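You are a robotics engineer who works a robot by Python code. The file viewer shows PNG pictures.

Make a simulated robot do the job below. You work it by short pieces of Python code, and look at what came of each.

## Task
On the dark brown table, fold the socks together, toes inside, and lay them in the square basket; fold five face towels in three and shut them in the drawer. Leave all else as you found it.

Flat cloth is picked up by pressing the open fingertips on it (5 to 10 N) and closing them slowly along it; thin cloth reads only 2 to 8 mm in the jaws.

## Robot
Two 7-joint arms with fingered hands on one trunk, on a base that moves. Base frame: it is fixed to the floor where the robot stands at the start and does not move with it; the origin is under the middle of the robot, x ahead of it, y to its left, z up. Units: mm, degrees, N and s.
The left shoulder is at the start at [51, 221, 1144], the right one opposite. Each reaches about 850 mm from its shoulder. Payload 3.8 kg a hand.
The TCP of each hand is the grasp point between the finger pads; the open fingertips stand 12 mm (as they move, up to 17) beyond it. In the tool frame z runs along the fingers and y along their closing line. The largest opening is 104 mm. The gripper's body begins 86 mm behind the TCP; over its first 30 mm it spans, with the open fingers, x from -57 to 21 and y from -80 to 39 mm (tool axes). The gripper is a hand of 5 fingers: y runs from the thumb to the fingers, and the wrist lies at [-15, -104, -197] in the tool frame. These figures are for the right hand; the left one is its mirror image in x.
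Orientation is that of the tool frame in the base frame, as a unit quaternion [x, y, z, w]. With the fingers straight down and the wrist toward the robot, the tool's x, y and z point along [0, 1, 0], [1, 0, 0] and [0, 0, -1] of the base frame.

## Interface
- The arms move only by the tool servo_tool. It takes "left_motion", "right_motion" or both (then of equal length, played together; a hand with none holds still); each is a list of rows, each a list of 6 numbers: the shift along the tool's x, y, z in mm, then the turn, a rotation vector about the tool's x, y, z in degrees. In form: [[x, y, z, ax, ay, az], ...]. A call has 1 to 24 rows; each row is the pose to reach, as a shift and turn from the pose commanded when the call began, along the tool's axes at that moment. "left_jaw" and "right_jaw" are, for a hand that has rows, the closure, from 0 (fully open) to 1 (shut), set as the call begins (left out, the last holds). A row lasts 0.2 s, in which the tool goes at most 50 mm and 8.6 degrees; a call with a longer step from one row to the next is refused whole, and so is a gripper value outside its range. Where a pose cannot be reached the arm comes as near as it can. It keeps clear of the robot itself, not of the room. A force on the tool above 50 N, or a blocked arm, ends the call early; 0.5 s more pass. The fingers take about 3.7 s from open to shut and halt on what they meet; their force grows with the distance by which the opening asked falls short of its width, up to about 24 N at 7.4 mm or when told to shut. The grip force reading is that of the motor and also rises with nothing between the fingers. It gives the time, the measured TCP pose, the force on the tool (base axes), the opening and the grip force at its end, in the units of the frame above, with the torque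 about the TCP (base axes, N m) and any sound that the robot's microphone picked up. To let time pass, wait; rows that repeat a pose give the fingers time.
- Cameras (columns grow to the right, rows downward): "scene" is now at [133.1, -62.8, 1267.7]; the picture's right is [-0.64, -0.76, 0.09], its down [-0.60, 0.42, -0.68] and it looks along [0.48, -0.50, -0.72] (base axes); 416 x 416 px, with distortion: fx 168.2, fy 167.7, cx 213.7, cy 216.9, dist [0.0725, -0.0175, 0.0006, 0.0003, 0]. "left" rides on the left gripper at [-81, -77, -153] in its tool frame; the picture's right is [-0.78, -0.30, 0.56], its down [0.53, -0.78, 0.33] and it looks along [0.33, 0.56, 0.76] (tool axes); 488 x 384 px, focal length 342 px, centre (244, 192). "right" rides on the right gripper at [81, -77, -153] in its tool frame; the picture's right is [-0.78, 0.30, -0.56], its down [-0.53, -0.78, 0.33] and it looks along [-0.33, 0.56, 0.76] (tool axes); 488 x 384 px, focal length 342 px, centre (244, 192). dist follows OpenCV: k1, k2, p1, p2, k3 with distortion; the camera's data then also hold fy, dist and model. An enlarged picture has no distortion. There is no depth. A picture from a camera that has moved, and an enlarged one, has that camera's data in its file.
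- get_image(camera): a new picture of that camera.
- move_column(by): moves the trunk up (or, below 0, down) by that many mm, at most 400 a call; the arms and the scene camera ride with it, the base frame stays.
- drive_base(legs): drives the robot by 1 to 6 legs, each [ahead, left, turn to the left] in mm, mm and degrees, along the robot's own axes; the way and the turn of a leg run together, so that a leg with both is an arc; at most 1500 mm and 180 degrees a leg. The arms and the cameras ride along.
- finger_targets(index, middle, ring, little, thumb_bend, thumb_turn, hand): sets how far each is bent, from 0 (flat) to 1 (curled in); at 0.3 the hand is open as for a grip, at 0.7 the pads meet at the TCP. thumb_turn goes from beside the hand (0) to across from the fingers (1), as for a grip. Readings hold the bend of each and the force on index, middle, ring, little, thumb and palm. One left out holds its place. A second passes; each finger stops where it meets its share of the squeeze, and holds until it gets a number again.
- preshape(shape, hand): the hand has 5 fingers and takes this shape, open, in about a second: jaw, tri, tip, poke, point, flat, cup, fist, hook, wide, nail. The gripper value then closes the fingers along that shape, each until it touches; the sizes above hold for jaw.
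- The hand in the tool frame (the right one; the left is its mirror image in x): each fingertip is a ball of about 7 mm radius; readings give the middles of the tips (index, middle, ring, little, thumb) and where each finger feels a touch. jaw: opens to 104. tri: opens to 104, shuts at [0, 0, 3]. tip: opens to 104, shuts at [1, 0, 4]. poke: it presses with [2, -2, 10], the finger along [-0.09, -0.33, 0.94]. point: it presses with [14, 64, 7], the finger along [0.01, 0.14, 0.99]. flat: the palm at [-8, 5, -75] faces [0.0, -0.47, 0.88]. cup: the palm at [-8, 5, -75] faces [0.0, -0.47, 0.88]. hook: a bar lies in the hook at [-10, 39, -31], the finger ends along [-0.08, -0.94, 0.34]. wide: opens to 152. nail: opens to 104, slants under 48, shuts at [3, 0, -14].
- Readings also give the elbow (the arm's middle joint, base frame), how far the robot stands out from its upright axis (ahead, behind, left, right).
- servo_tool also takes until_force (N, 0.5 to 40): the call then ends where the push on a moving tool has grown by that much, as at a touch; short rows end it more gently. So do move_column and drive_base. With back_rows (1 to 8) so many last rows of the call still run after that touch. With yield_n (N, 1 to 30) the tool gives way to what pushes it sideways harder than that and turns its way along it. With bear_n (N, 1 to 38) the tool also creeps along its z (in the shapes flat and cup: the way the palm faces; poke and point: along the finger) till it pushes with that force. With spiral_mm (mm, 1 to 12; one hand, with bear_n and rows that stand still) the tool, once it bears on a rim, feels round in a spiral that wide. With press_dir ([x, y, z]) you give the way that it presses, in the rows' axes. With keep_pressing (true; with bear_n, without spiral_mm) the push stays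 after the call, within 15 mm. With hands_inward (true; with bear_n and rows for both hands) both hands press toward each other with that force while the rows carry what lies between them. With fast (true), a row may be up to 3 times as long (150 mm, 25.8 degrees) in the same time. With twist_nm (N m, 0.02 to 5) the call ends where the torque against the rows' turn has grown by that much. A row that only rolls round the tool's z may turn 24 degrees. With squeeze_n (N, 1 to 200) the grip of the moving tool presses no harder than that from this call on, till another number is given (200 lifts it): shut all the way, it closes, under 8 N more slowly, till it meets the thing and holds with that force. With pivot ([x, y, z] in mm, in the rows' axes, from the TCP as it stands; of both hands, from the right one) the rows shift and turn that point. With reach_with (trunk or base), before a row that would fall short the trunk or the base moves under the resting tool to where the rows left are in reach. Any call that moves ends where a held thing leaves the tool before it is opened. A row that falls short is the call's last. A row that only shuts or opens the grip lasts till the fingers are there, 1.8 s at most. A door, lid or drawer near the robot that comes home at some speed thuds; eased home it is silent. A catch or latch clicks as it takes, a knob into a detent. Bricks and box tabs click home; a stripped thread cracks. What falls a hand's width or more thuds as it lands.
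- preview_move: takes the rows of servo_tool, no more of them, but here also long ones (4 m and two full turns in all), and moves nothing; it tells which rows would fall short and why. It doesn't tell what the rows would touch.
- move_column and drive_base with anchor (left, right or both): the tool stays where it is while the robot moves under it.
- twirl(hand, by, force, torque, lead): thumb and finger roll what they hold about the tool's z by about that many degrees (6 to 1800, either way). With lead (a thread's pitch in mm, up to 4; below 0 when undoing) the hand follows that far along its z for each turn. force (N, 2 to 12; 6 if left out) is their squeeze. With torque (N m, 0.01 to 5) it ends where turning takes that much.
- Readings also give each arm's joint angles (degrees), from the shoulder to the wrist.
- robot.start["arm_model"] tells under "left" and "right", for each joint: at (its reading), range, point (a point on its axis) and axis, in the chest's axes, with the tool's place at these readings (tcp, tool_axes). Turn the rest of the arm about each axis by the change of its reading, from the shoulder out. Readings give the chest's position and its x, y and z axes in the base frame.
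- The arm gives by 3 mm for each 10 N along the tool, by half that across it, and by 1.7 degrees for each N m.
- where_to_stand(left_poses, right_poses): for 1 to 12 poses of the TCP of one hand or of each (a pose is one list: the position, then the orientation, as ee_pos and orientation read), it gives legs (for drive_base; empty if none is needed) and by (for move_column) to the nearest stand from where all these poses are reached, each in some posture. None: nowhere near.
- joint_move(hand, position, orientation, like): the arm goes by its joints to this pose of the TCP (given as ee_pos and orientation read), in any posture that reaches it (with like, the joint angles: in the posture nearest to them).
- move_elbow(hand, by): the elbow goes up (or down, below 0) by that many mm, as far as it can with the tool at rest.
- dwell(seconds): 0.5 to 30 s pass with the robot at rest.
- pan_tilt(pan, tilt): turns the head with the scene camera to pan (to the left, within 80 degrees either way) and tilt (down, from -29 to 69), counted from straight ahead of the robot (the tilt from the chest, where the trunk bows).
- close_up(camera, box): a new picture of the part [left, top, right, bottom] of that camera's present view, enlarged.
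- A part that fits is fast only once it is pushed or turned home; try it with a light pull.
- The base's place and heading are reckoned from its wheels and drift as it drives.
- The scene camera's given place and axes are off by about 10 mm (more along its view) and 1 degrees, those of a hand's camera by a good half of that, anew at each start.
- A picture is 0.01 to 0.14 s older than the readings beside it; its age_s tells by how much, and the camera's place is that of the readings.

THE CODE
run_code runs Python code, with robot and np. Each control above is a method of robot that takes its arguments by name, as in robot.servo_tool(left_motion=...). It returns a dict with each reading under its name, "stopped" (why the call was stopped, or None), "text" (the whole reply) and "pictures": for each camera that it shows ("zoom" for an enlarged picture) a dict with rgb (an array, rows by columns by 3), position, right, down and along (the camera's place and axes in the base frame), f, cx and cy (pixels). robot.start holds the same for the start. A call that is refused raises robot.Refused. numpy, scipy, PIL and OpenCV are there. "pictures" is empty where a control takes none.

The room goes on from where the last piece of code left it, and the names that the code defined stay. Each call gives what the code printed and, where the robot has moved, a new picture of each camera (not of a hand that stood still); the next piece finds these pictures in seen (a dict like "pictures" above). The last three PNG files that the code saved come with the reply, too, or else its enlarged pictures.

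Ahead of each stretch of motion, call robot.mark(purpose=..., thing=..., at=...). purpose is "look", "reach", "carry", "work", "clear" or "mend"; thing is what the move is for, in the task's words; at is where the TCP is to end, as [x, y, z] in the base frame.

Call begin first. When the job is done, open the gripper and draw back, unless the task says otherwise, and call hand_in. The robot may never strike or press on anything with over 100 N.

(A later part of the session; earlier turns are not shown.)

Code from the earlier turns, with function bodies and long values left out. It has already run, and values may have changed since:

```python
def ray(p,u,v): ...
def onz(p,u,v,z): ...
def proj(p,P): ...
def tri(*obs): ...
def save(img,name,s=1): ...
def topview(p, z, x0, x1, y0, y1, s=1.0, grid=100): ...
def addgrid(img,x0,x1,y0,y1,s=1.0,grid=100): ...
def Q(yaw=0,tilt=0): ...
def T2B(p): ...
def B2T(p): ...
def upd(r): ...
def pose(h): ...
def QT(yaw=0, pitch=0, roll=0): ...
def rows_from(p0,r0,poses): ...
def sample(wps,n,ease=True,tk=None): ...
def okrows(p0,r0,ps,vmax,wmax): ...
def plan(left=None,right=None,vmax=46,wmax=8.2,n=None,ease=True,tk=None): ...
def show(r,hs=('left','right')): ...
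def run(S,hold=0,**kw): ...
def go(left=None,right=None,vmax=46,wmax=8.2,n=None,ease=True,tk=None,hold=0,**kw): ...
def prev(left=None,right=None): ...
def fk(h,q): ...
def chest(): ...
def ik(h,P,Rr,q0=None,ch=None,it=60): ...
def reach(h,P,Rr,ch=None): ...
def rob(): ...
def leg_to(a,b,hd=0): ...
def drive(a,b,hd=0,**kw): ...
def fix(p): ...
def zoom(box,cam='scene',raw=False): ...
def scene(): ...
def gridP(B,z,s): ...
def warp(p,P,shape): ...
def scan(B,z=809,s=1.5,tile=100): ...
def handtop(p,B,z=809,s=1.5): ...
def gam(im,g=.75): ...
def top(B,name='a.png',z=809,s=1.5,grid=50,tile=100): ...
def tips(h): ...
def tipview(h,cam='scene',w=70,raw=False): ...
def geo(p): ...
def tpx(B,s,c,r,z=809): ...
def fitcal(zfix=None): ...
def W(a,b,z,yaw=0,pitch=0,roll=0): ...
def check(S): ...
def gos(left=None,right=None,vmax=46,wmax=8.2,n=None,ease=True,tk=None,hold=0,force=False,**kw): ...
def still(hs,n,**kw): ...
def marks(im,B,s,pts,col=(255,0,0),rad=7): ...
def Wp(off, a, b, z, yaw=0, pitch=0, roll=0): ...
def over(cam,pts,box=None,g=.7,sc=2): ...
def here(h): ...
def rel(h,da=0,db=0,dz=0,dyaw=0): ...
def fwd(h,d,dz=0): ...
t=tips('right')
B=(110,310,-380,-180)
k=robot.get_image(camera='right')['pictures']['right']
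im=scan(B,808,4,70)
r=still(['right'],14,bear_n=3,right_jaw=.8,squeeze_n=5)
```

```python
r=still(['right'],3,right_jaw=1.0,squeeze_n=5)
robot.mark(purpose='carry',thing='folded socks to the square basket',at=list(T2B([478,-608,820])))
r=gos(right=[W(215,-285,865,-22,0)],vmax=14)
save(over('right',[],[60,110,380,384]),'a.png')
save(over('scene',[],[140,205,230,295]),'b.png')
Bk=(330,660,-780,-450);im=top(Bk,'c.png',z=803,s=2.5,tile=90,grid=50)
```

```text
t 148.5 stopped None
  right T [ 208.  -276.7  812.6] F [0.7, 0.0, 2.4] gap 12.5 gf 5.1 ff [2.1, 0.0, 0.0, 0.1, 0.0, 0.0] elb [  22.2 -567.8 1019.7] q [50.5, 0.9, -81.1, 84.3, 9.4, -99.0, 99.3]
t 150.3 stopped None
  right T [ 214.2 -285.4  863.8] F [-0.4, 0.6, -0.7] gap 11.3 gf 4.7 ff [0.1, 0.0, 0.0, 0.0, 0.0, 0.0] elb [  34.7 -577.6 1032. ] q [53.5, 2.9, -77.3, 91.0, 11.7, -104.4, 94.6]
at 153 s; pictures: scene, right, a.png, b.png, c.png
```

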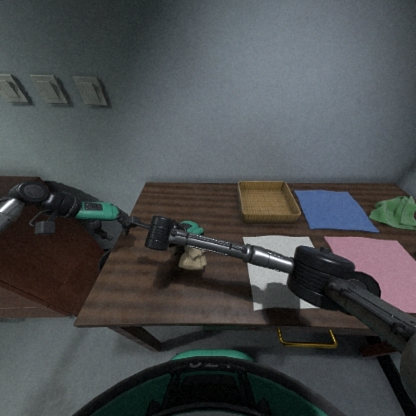

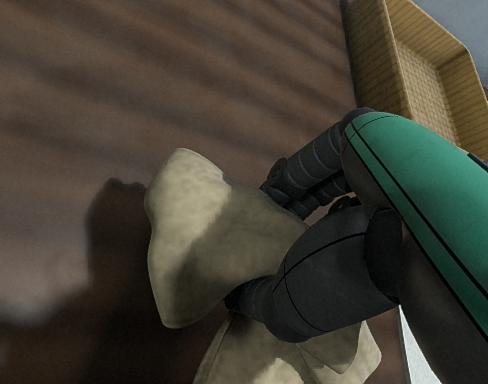

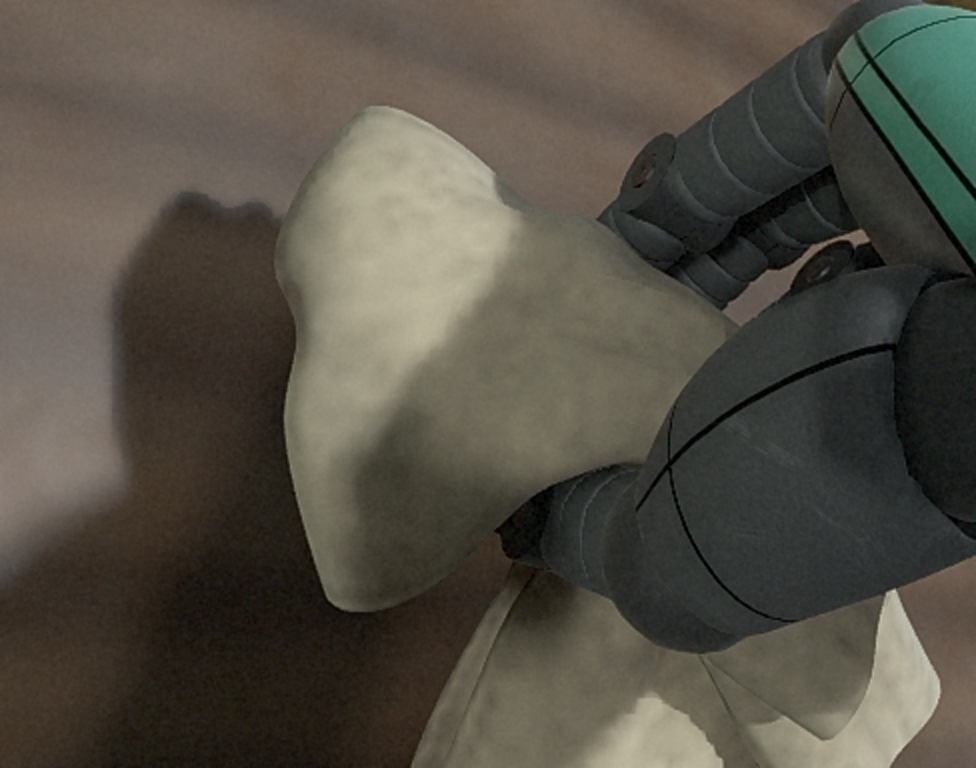

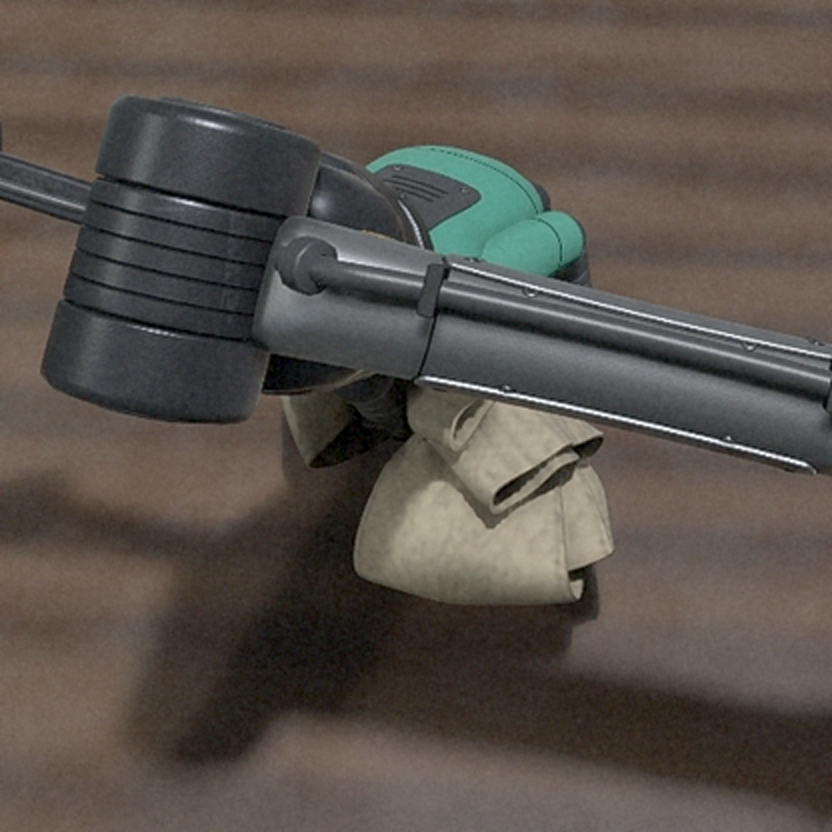

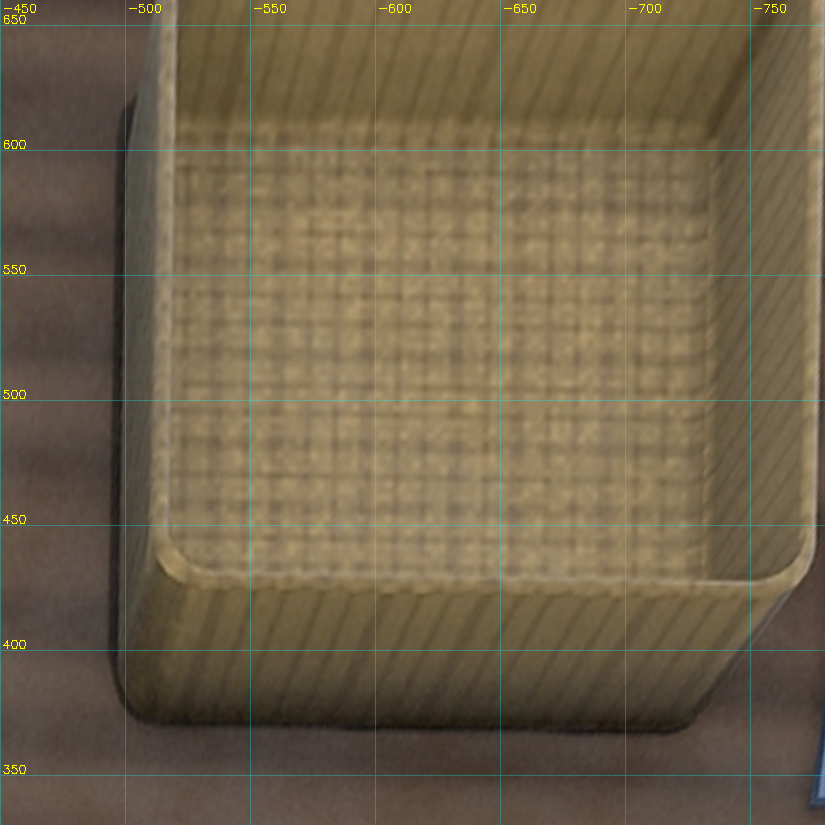

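```python
r=gos(right=[W(270,-370,925,-15),W(420,-570,938,-3),W(470,-622,900,0),W(478,-618,860,0),W(486,-605,824,0)],vmax=40)
save(over('right',[],None),'a.png')
save(over('scene',[],[225,160,315,250]),'b.png')
```

```text
t 159.4 stopped None
  right T [ 485.9 -605.1  824.3] F [-0.6, 0.8, -0.5] gap 11.0 gf 5.1 ff [0.0, 0.0, 0.0, 0.0, 0.1, 0.0] elb [  62.1 -668.1 1093. ] q [64.8, 19.8, -58.0, 37.7, 45.9, -44.3, 18.7]
at 160 s; pictures: scene, right, a.png, b.png
```

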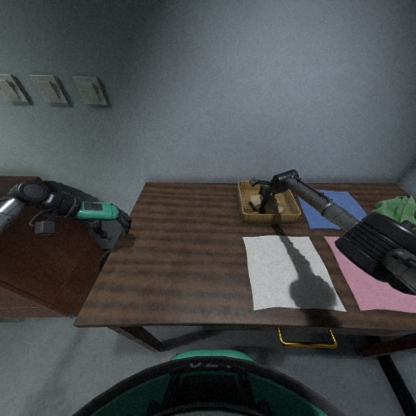

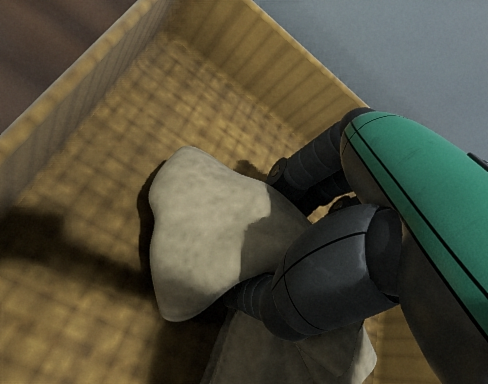

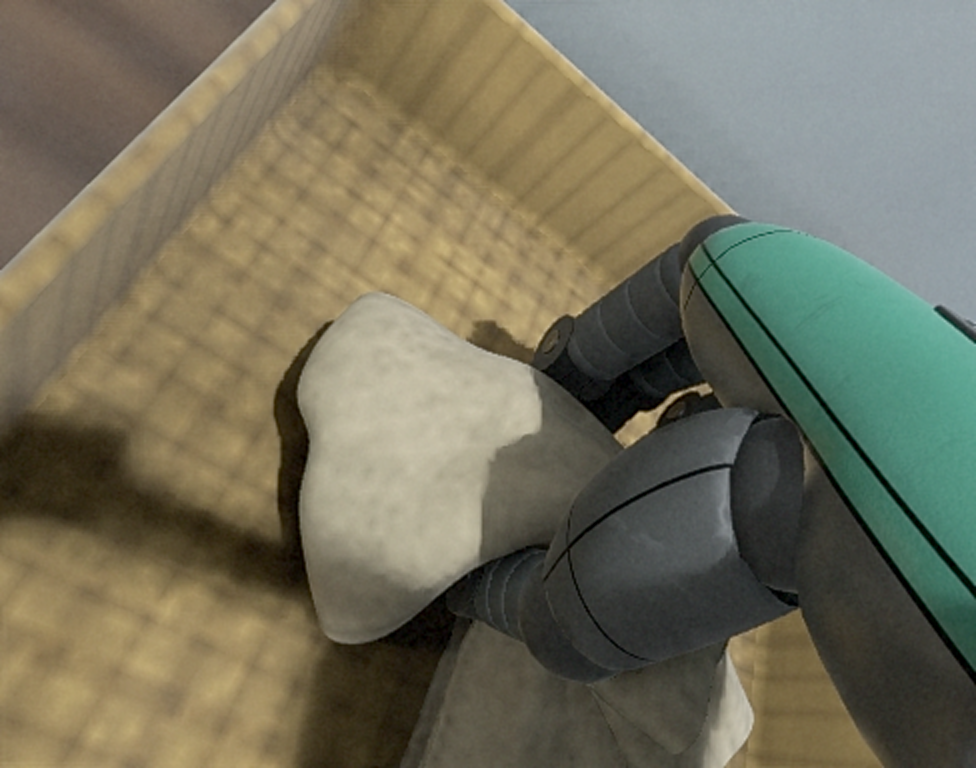

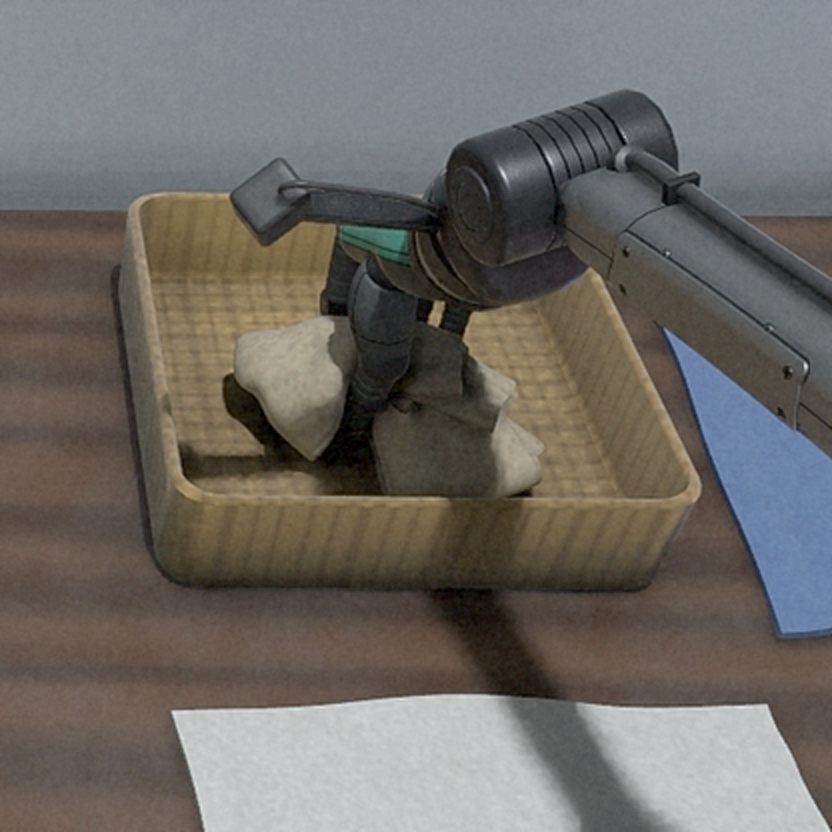

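```python
r=gos(right=[W(486,-605,819.5,0)],n=2)
robot.mark(purpose='clear',thing='folded socks',at=list(T2B([400,-620,925])))
r=still(['right'],8,right_jaw=.33,squeeze_n=200)
save(over('scene',[],[225,160,315,250]),'a.png')
r=gos(right=[W(484,-606,880,0),W(440,-625,925,3),W(330,-700,925,10)],vmax=36)
save(over('scene',[],[225,160,315,250]),'b.png')
save(over('right',[],[0,0,400,300]),'c.png')
```

```text
t 160.9 stopped None
  right T [ 485.8 -605.4  819.8] F [-0.1, 0.3, -0.6] gap 11.0 gf 4.8 ff [0.0, 0.0, 0.0, 0.0, 0.0, 0.0] elb [  63.3 -663.5 1092.1] q [64.9, 19.1, -58.2, 36.3, 45.9, -43.6, 17.7]
t 163.4 stopped None
  right T [ 485.7 -605.6  819.7] F [-0.2, 0.4, -0.1] gap 102.1 gf 0.1 ff [0.0, 0.0, 0.0, 0.0, 0.0, 0.0] elb [  63.3 -663.5 1092.1] q [64.8, 19.1, -58.1, 36.3, 45.9, -43.5, 17.7]
t 166.0 stopped None
  right T [ 330.  -700.1  924.4] F [-0.1, 0.6, -0.3] gap 102.1 gf 0.0 ff [0.0, 0.1, 0.1, 0.0, 0.0, 0.1] elb [ -77.4 -849.4 1136. ] q [51.1, 66.0, -52.6, 96.9, 62.5, -53.8, 19.2]
at 166 s; pictures: scene, right, a.png, b.png, c.png
```

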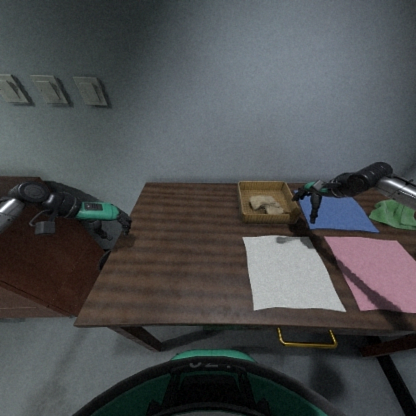

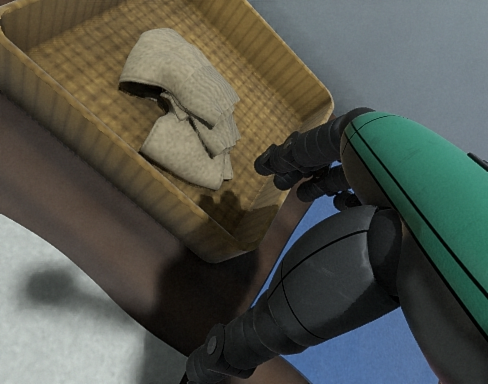

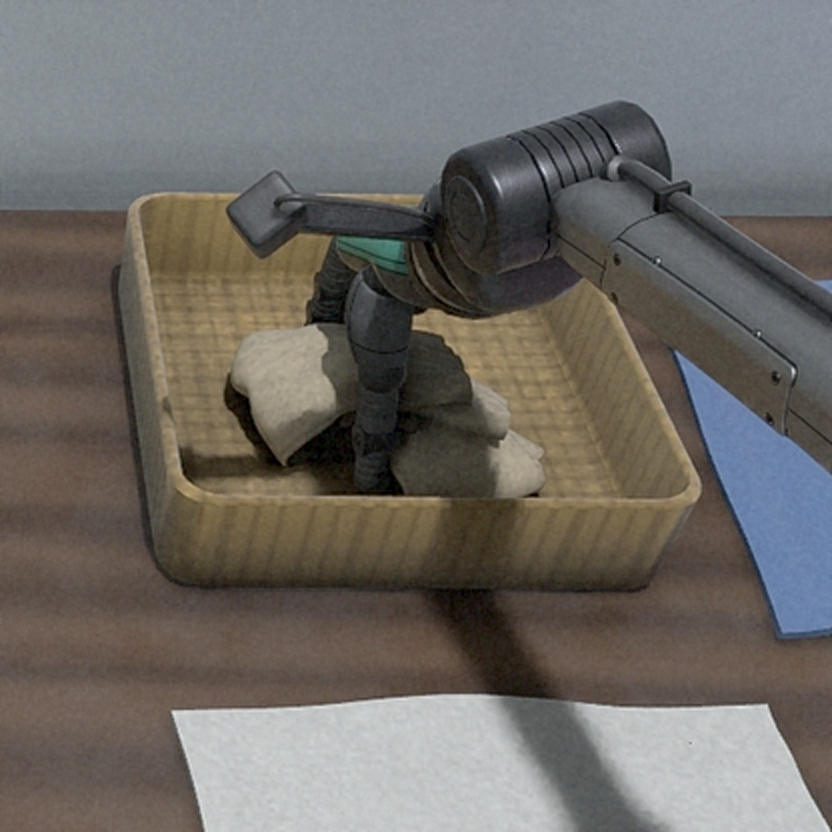

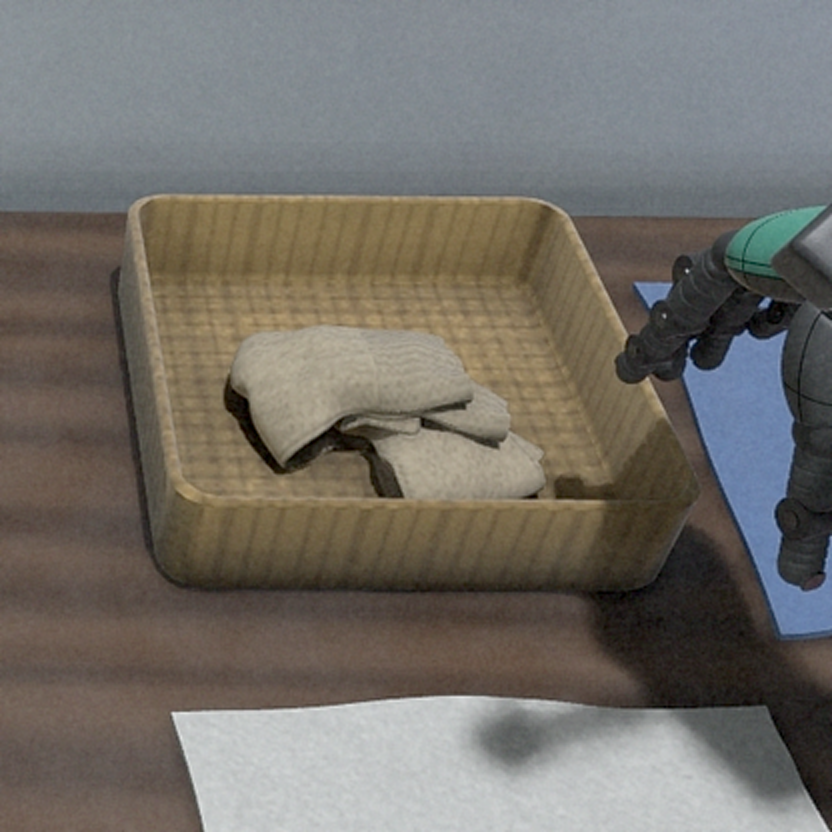

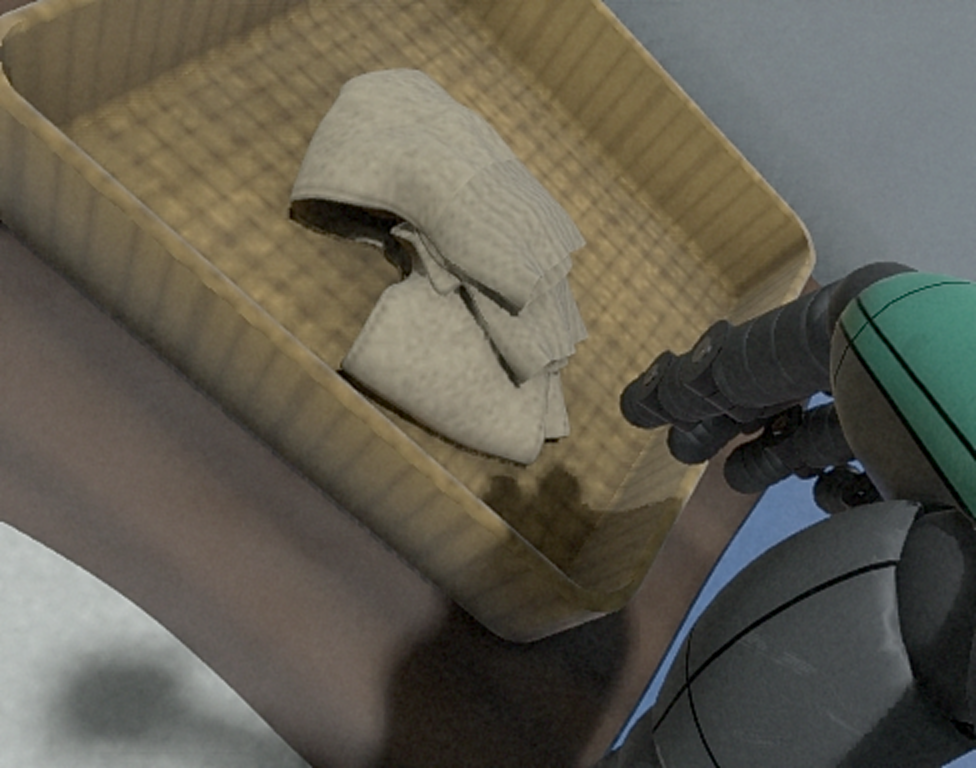

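```python
zr=zoom([105,20,265,190],'right');zs=zoom([243,185,293,225])
save(gam(zr['rgb']),'a.png',2);save(gam(zs['rgb']),'b.png',2)
```

```text
at 166 s; pictures: a.png, b.png
```

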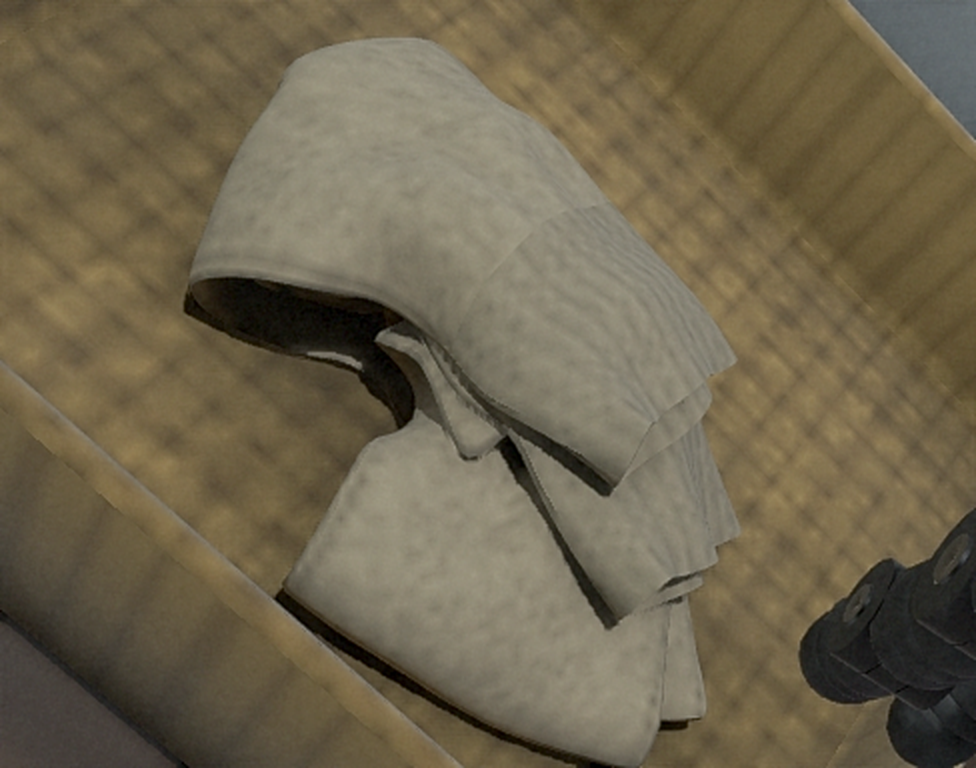

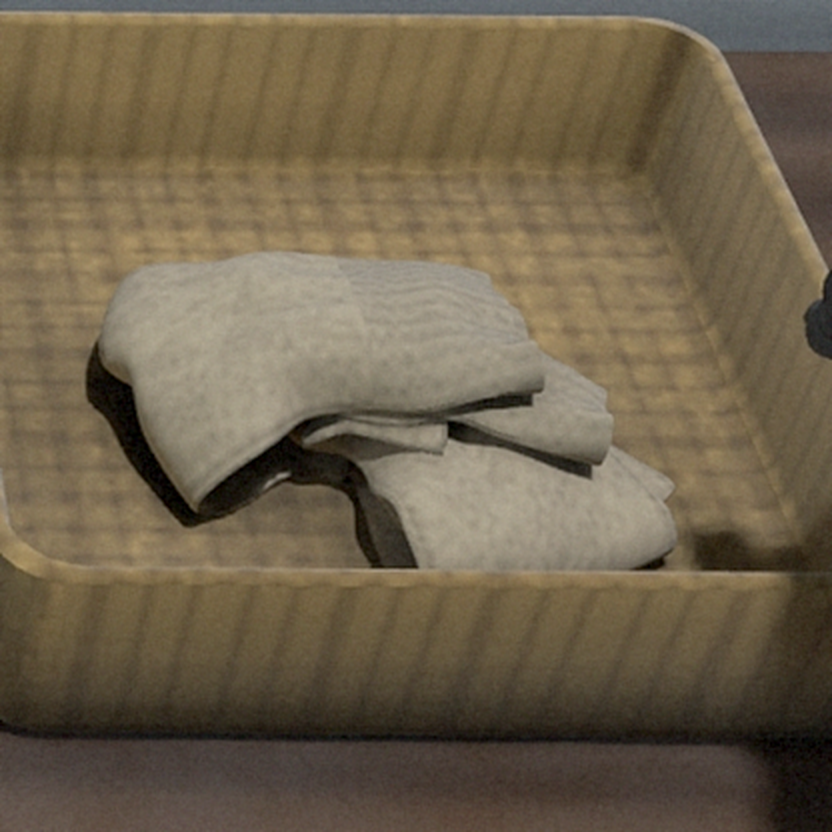

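```python
for nm,pa,pb in[('cuff near corner',(612,488),(543,385)),('toe tip',(470,457),(446,447)),('rib far',(603,203),(335,262)),('fold corner',(190,290),(195,510)),('inner cuff',(613,622),(600,462)),('cuff far',(736,360),(490,275))]:
    X,e=tri((zr,pa[0]/2,pa[1]/2),(zs,pb[0]/2,pb[1]/2));print(nm,B2T(X),np.round(e,1))
B=(-40,690,-1350,-420);im=top(B,'a.png',z=805,s=1.3,tile=100,grid=50)
```

```text
cuff near corner [ 435.4 -644.2  863.8] [0.4 0.4]
toe tip [ 430.6 -621.9  847.5] [0.9 0.9]
rib far [ 496.7 -605.6  855.8] [1.3 1.3]
fold corner [ 434.6 -562.2  821.6] [1. 1.]
inner cuff [ 428.2 -662.2  844. ] [0.7 0.7]
cuff far [ 491.7 -646.7  855.6] [1.5 1.5]
at 166 s; pictures: a.png
```

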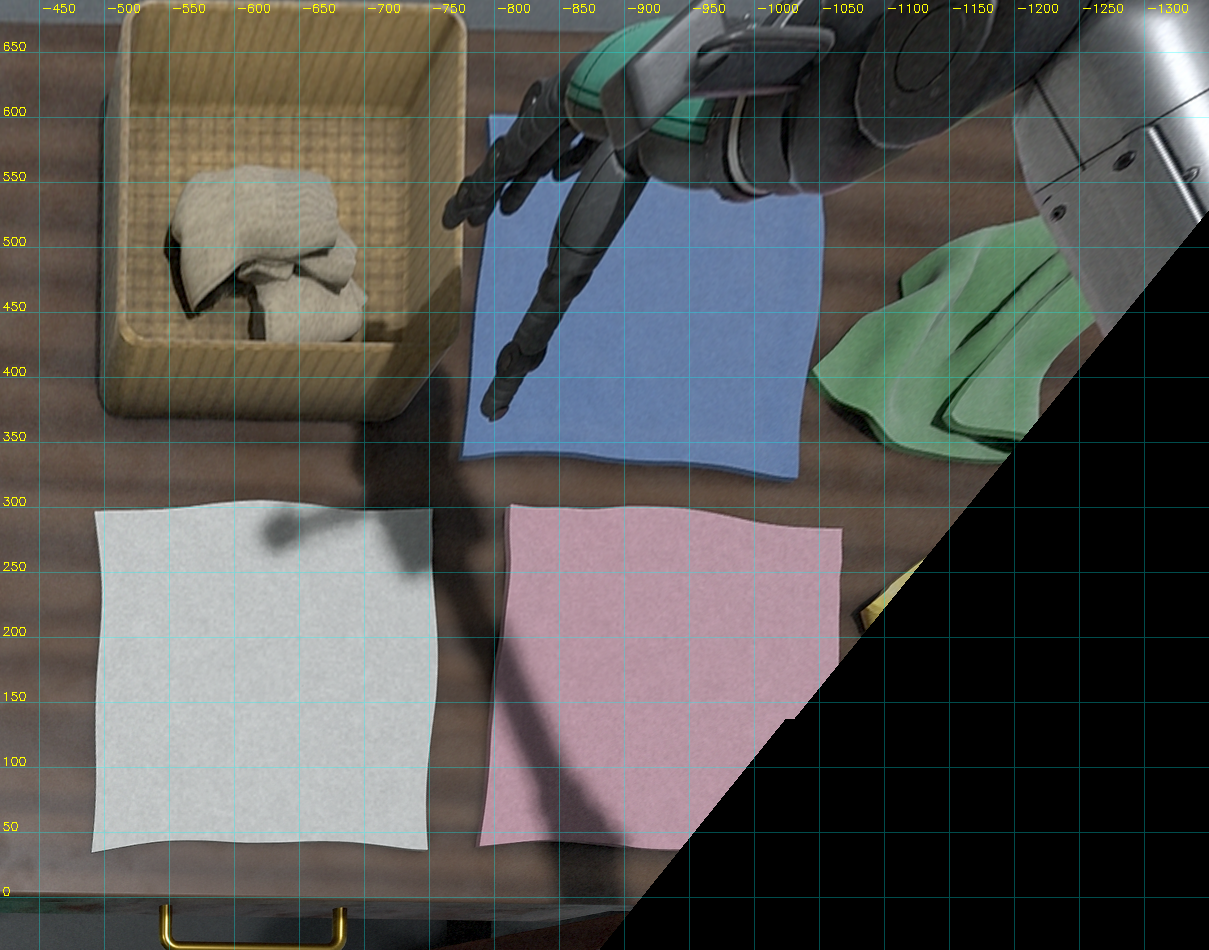

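```python
robot.mark(purpose='work',thing='pat the folded socks flat',at=list(T2B([470,-603,835])))
r=upd(robot.preshape(shape='jaw',hand='right'))
r=gos(right=[W(440,-625,915,3),W(472,-602,880,0)],vmax=26,n=11,right_jaw=.72)
r=gos(right=[W(472,-602,836,0)],vmax=12)
r=still(['right'],8,bear_n=4)
save(over('scene',[],[235,175,305,245]),'a.png')
```

```text
t 169.5 stopped None
  right T [ 471.8 -601.9  880.2] F [0.0, 0.4, -0.4] gap 29.0 gf 0.0 ff [0.0, 0.0, 0.0, 0.0, 0.0, 0.1] elb [  51.3 -704.9 1100.8] q [65.0, 27.5, -57.6, 54.7, 44.4, -54.5, 24.7]
t 170.8 stopped None
  right T [ 473.1 -601.6  836.4] F [-0.3, 0.7, 1.2] gap 29.0 gf 0.1 ff [0.0, 0.1, 0.0, 0.1, 0.1, 0.1] elb [  51.8 -692.5 1089.9] q [63.2, 24.9, -59.7, 48.2, 44.9, -47.5, 23.8]
t 173.1 stopped None
  right T [ 472.3 -601.5  832.5] F [-0.2, 0.7, 2.7] gap 26.1 gf 0.1 ff [0.0, 0.0, 0.0, 0.0, 0.0, 0.1] elb [  51.6 -691.6 1087.9] q [62.9, 24.8, -59.7, 47.9, 44.7, -47.0, 23.8]
at 173 s; pictures: scene, right, a.png
```

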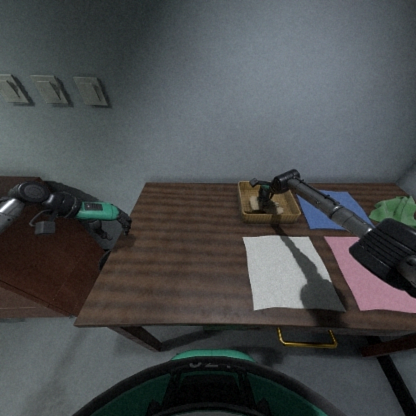

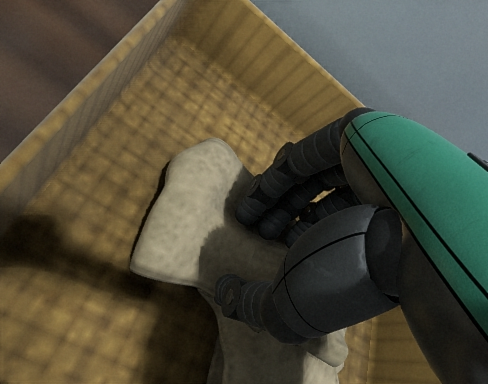

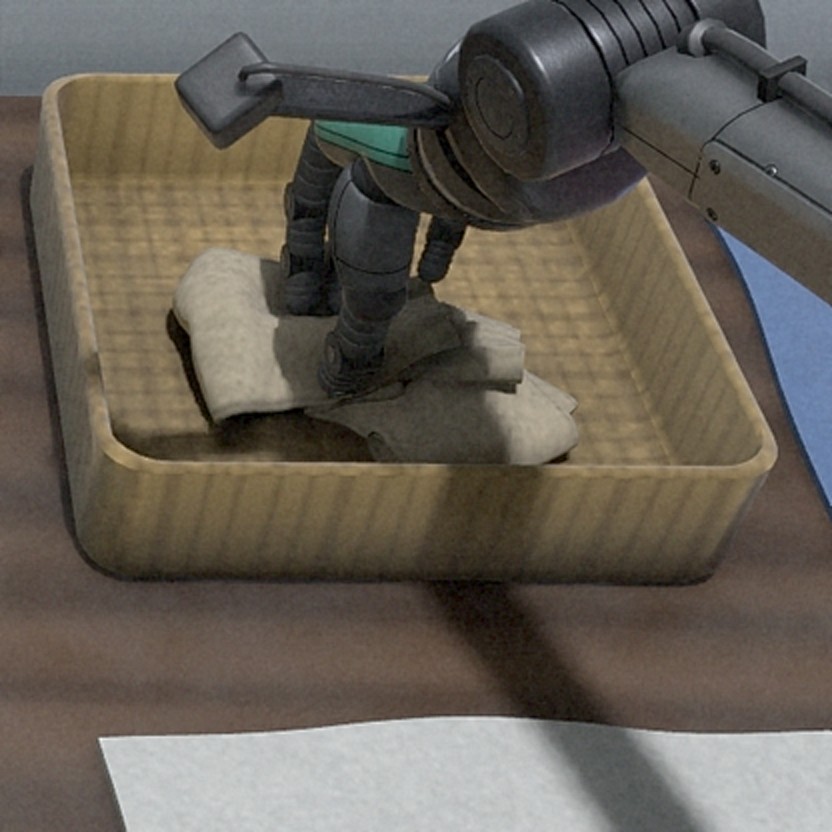

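```python
robot.mark(purpose='clear',thing='folded socks',at=list(T2B([250,-640,905])))
r=gos(right=[W(470,-603,890,0),W(400,-615,915,8),W(240,-650,905,18)],vmax=40,right_jaw=.7)
save(over('scene',[],[235,175,305,245]),'b.png')
robot.mark(purpose='reach',thing='white face towel',at=list(T2B([160,-900,905])))
r=drive(-300,-622)
B=(-40,420,-900,-340);im=top(B,'a.png',z=805,s=1.8,tile=100,grid=50)
save(over('scene',[],[180,165,250,235]),'c.png')
```

```text
t 176.1 stopped None
  right T [ 240.5 -649.5  904.4] F [-0.3, 0.5, -0.2] gap 31.9 gf 0.1 ff [0.1, 0.1, 0.0, 0.1, 0.0, 0.0] elb [-126.9 -871.8 1160. ] q [40.8, 77.4, -52.8, 117.7, 57.4, -47.2, 27.6]
leg [ -79.9 -252.4    0.2] now [-302.3 -623.1    0. ] 0.1999999999999993
t 178.5 stopped None
  left T [ 153.2 -310.7  898.6] F [0.0, 0.2, -0.1] gap 31.0 gf 0.2 ff [0.0, 0.1, 0.1, 0.0, 0.1, 0.0] elb [-208.5 -164.8 1059. ] q [16.7, 55.5, -9.8, 99.1, 84.4, -74.3, -48.3]
  right T [ 162.3 -899.5  904.6] F [-0.5, 0.6, 0.0] gap 31.9 gf 0.0 ff [0.1, 0.0, 0.0, 0.0, 0.2, 0.0] elb [ -204.3 -1124.1  1159.1] q [40.9, 77.3, -52.8, 117.7, 57.5, -47.3, 27.5]
at 178 s; pictures: scene, right, left, b.png, a.png, c.png
```

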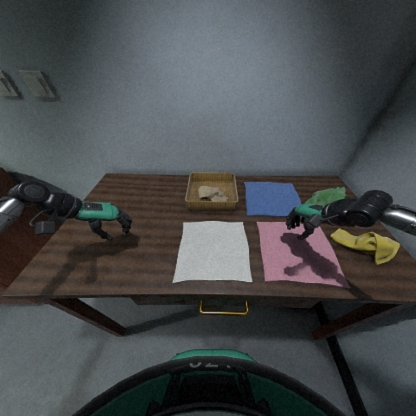

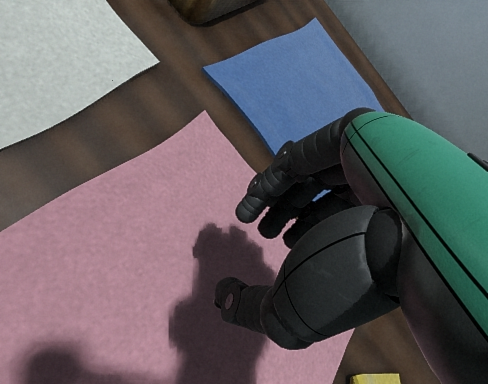

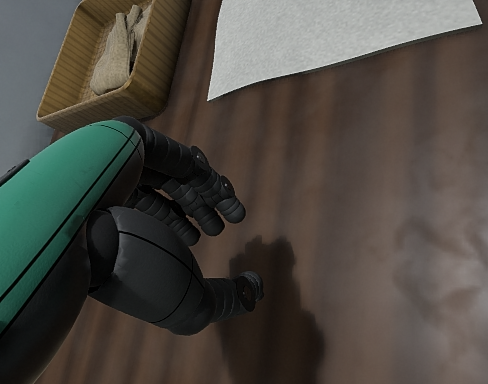

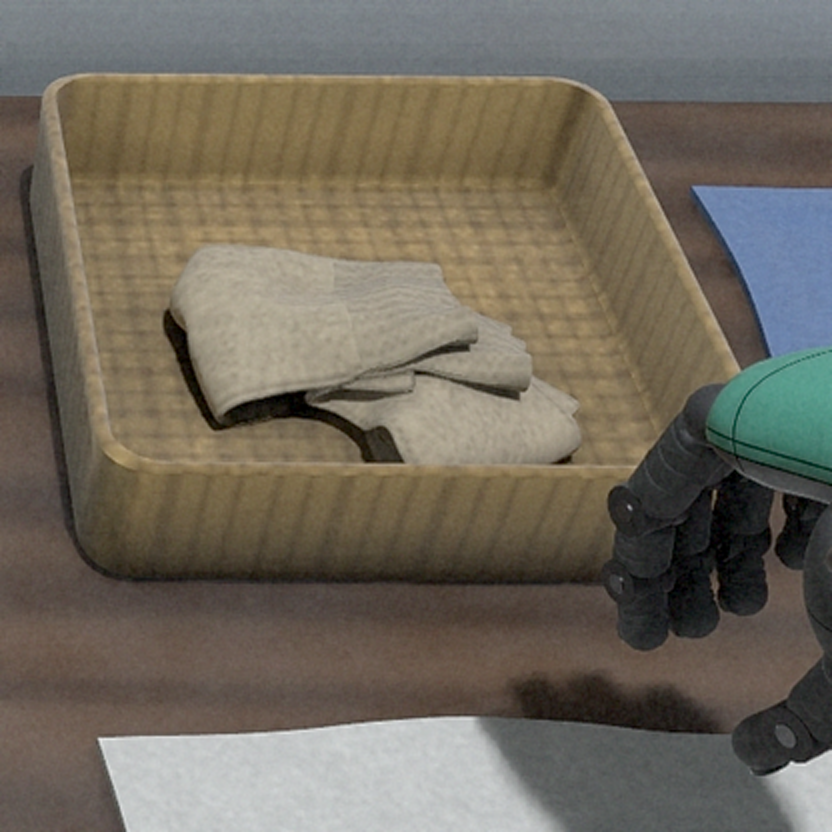

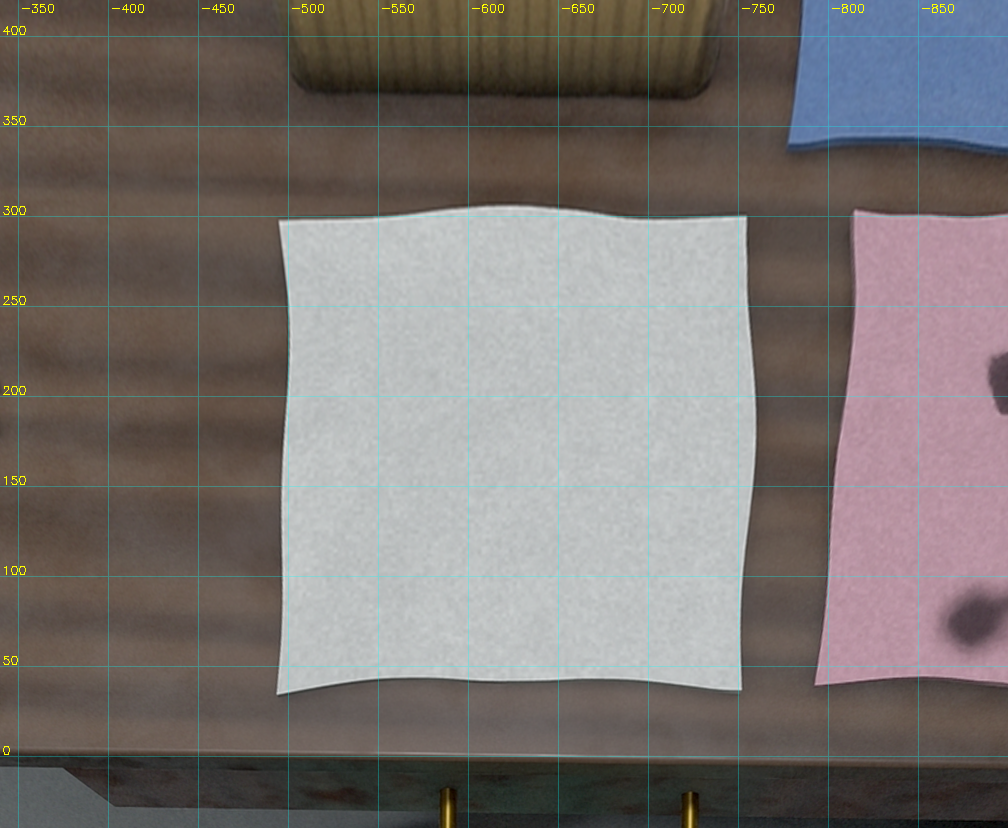

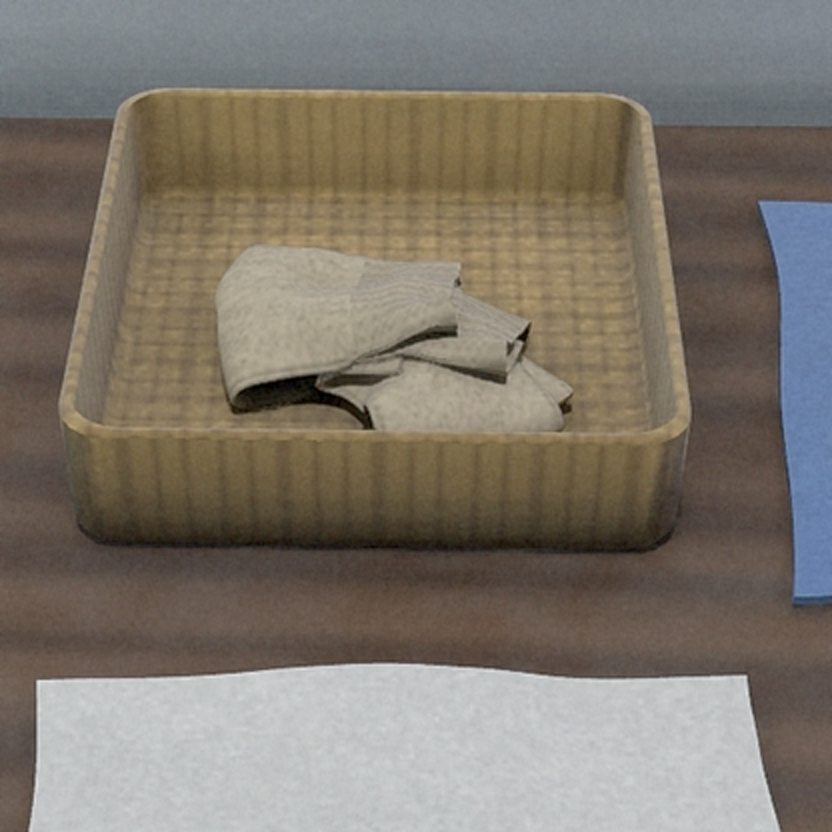

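```python
print('far right',B2T(onz(seen['right'],159,62,806)),'far left',B2T(onz(seen['left'],208,99,806)),'near left',B2T(onz(seen['left'],481,24,806)))
robot.mark(purpose='reach',thing='near corners of the white face towel',at=list(T2B([61,-727,816])))
r=gos(left=[W(85,-480,870,-25),W(61,-522,830,-15)],right=[W(85,-770,870,16),W(61,-727,830,15)],vmax=36,left_jaw=.7,right_jaw=.7)
def handmap(h,name,z=806,R_=70,s=5,ctr=None):
    t=tips(h)[[0,1,2,4]];c=B2T(pose(h)[0]) if ctr is None else ctr
    B=(int(c[0]-R_),int(c[0]+R_),int(c[1]-R_),int(c[1]+R_))
    k=robot.get_image(camera=h)['pictures'][h]
    im=marks(addgrid(gam(handtop(k,B,z=z,s=s)),*B,s=s,grid=20),B,s,t)
    if name: save(im,name)
    return im
def both(name,z=806,R_=70,s=5): save(np.hstack([handmap('left',None,z,R_,s),handmap('right',None,z,R_,s)]),name)
both('a.png')
```

```text
far right [ 297.4 -747.7  806. ] far left [ 297.2 -506.1  806. ] near left [  35.5 -501.8  806. ]
t 181.4 stopped None
  left T [  60.6 -522.   830.4] F [0.0, 0.2, -0.4] gap 31.0 gf 0.1 ff [0.1, 0.0, 0.1, 0.1, 0.1, 0.0] elb [-269.7 -255.8  965. ] q [-0.6, 33.5, -32.3, 130.7, 7.1, -73.3, 31.1]
  right T [  60.  -728.4  829.9] F [-0.5, 0.5, -0.3] gap 31.9 gf 0.1 ff [0.0, 0.1, 0.1, 0.0, 0.0, 0.1] elb [ -175.9 -1068.3  1052.9] q [30.1, 54.7, -64.7, 131.1, 13.6, -68.2, 60.3]
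at 181 s; pictures: scene, right, left, a.png
```

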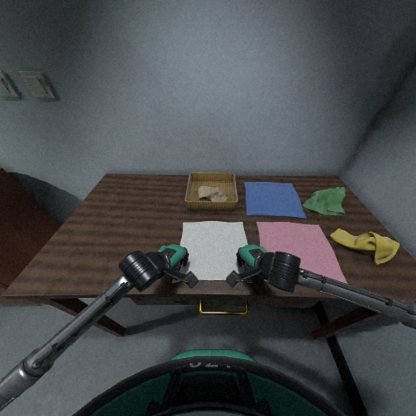

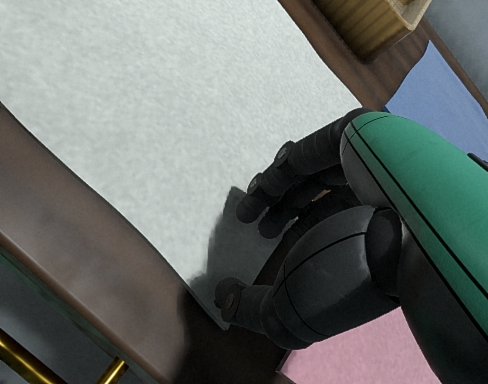

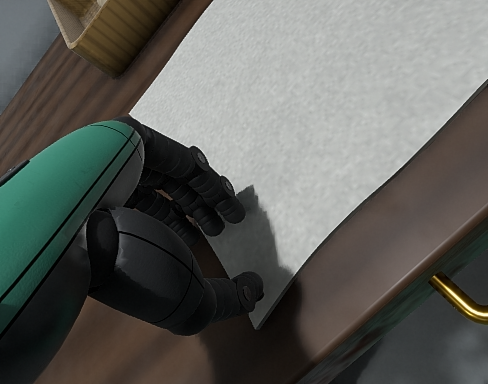

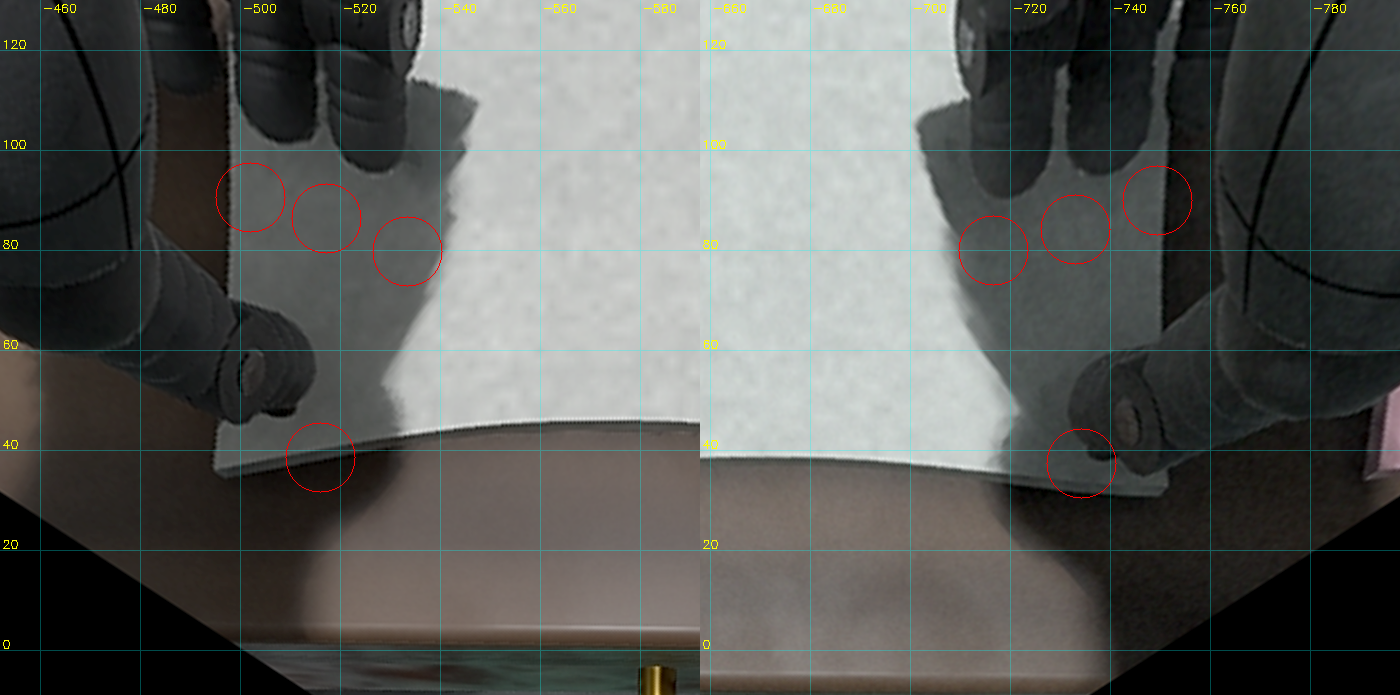

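```python
r=gos(left=[W(65,-523,816,-15)],right=[W(61,-727,816,15)],vmax=9)
r=still(['left','right'],6,bear_n=7)
r=gos(left=[fwd('left',14)],right=[fwd('right',14)],n=6,ease=False,hold=2,bear_n=7,left_jaw=1.0,right_jaw=1.0)
def pinchview(name):
    save(np.hstack([over('left',[],[140,150,400,384])[:,:,:],over('right',[],[88,150,348,384])]),name,.75)
pinchview('a.png')
save(over('scene',[],[155,205,275,325]),'b.png')
```

```text
t 182.3 stopped None
  left T [  65.3 -522.8  816.1] F [-0.3, -0.1, 1.0] gap 31.0 gf 0.1 ff [0.1, 0.0, 0.1, 0.0, 0.0, 0.0] elb [-270.1 -258.8  963. ] q [-0.6, 32.7, -32.9, 128.1, 6.0, -71.2, 31.3]
  right T [  61.  -727.1  816.5] F [-0.2, 0.4, 0.0] gap 31.9 gf 0.1 ff [0.0, 0.0, 0.0, 0.1, 0.0, 0.0] elb [ -177.5 -1064.7  1047.9] q [29.2, 53.7, -65.4, 129.1, 11.9, -66.8, 60.5]
t 184.0 stopped None
  left T [  65.4 -523.5  814.9] F [0.3, 0.6, 6.6] gap 30.7 gf 0.1 ff [0.1, 0.0, 0.0, 0.1, 0.1, 0.1] elb [-271.  -259.1  962.9] q [-0.7, 32.6, -33.0, 127.8, 5.7, -70.7, 31.4]
  right T [  61.7 -726.3  814. ] F [-1.8, -0.6, 8.3] gap 29.6 gf 0.0 ff [0.1, 0.0, 0.0, 0.1, 0.0, 0.0] elb [ -177.  -1062.6  1046. ] q [29.2, 53.1, -65.5, 128.5, 11.5, -66.9, 60.3]
t 186.1 stopped None
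  left T [  77.6 -527.2  815. ] F [-0.9, 0.7, 7.0] gap 0.0 gf 23.7 ff [0.0, 0.0, 0.0, 0.0, 0.1, 0.0] elb [-259.5 -265.8  960. ] q [1.8, 31.1, -33.3, 125.5, 6.7, -71.2, 30.4]
  right T [  73.8 -722.6  814.3] F [-1.2, 0.8, 6.1] gap 0.0 gf 23.4 ff [0.1, 0.0, 0.0, 0.1, 0.1, 0.0] elb [ -169.  -1056.6  1042.1] q [30.6, 51.3, -65.0, 126.2, 13.3, -67.0, 58.8]
at 186 s; pictures: scene, right, left, a.png, b.png
```

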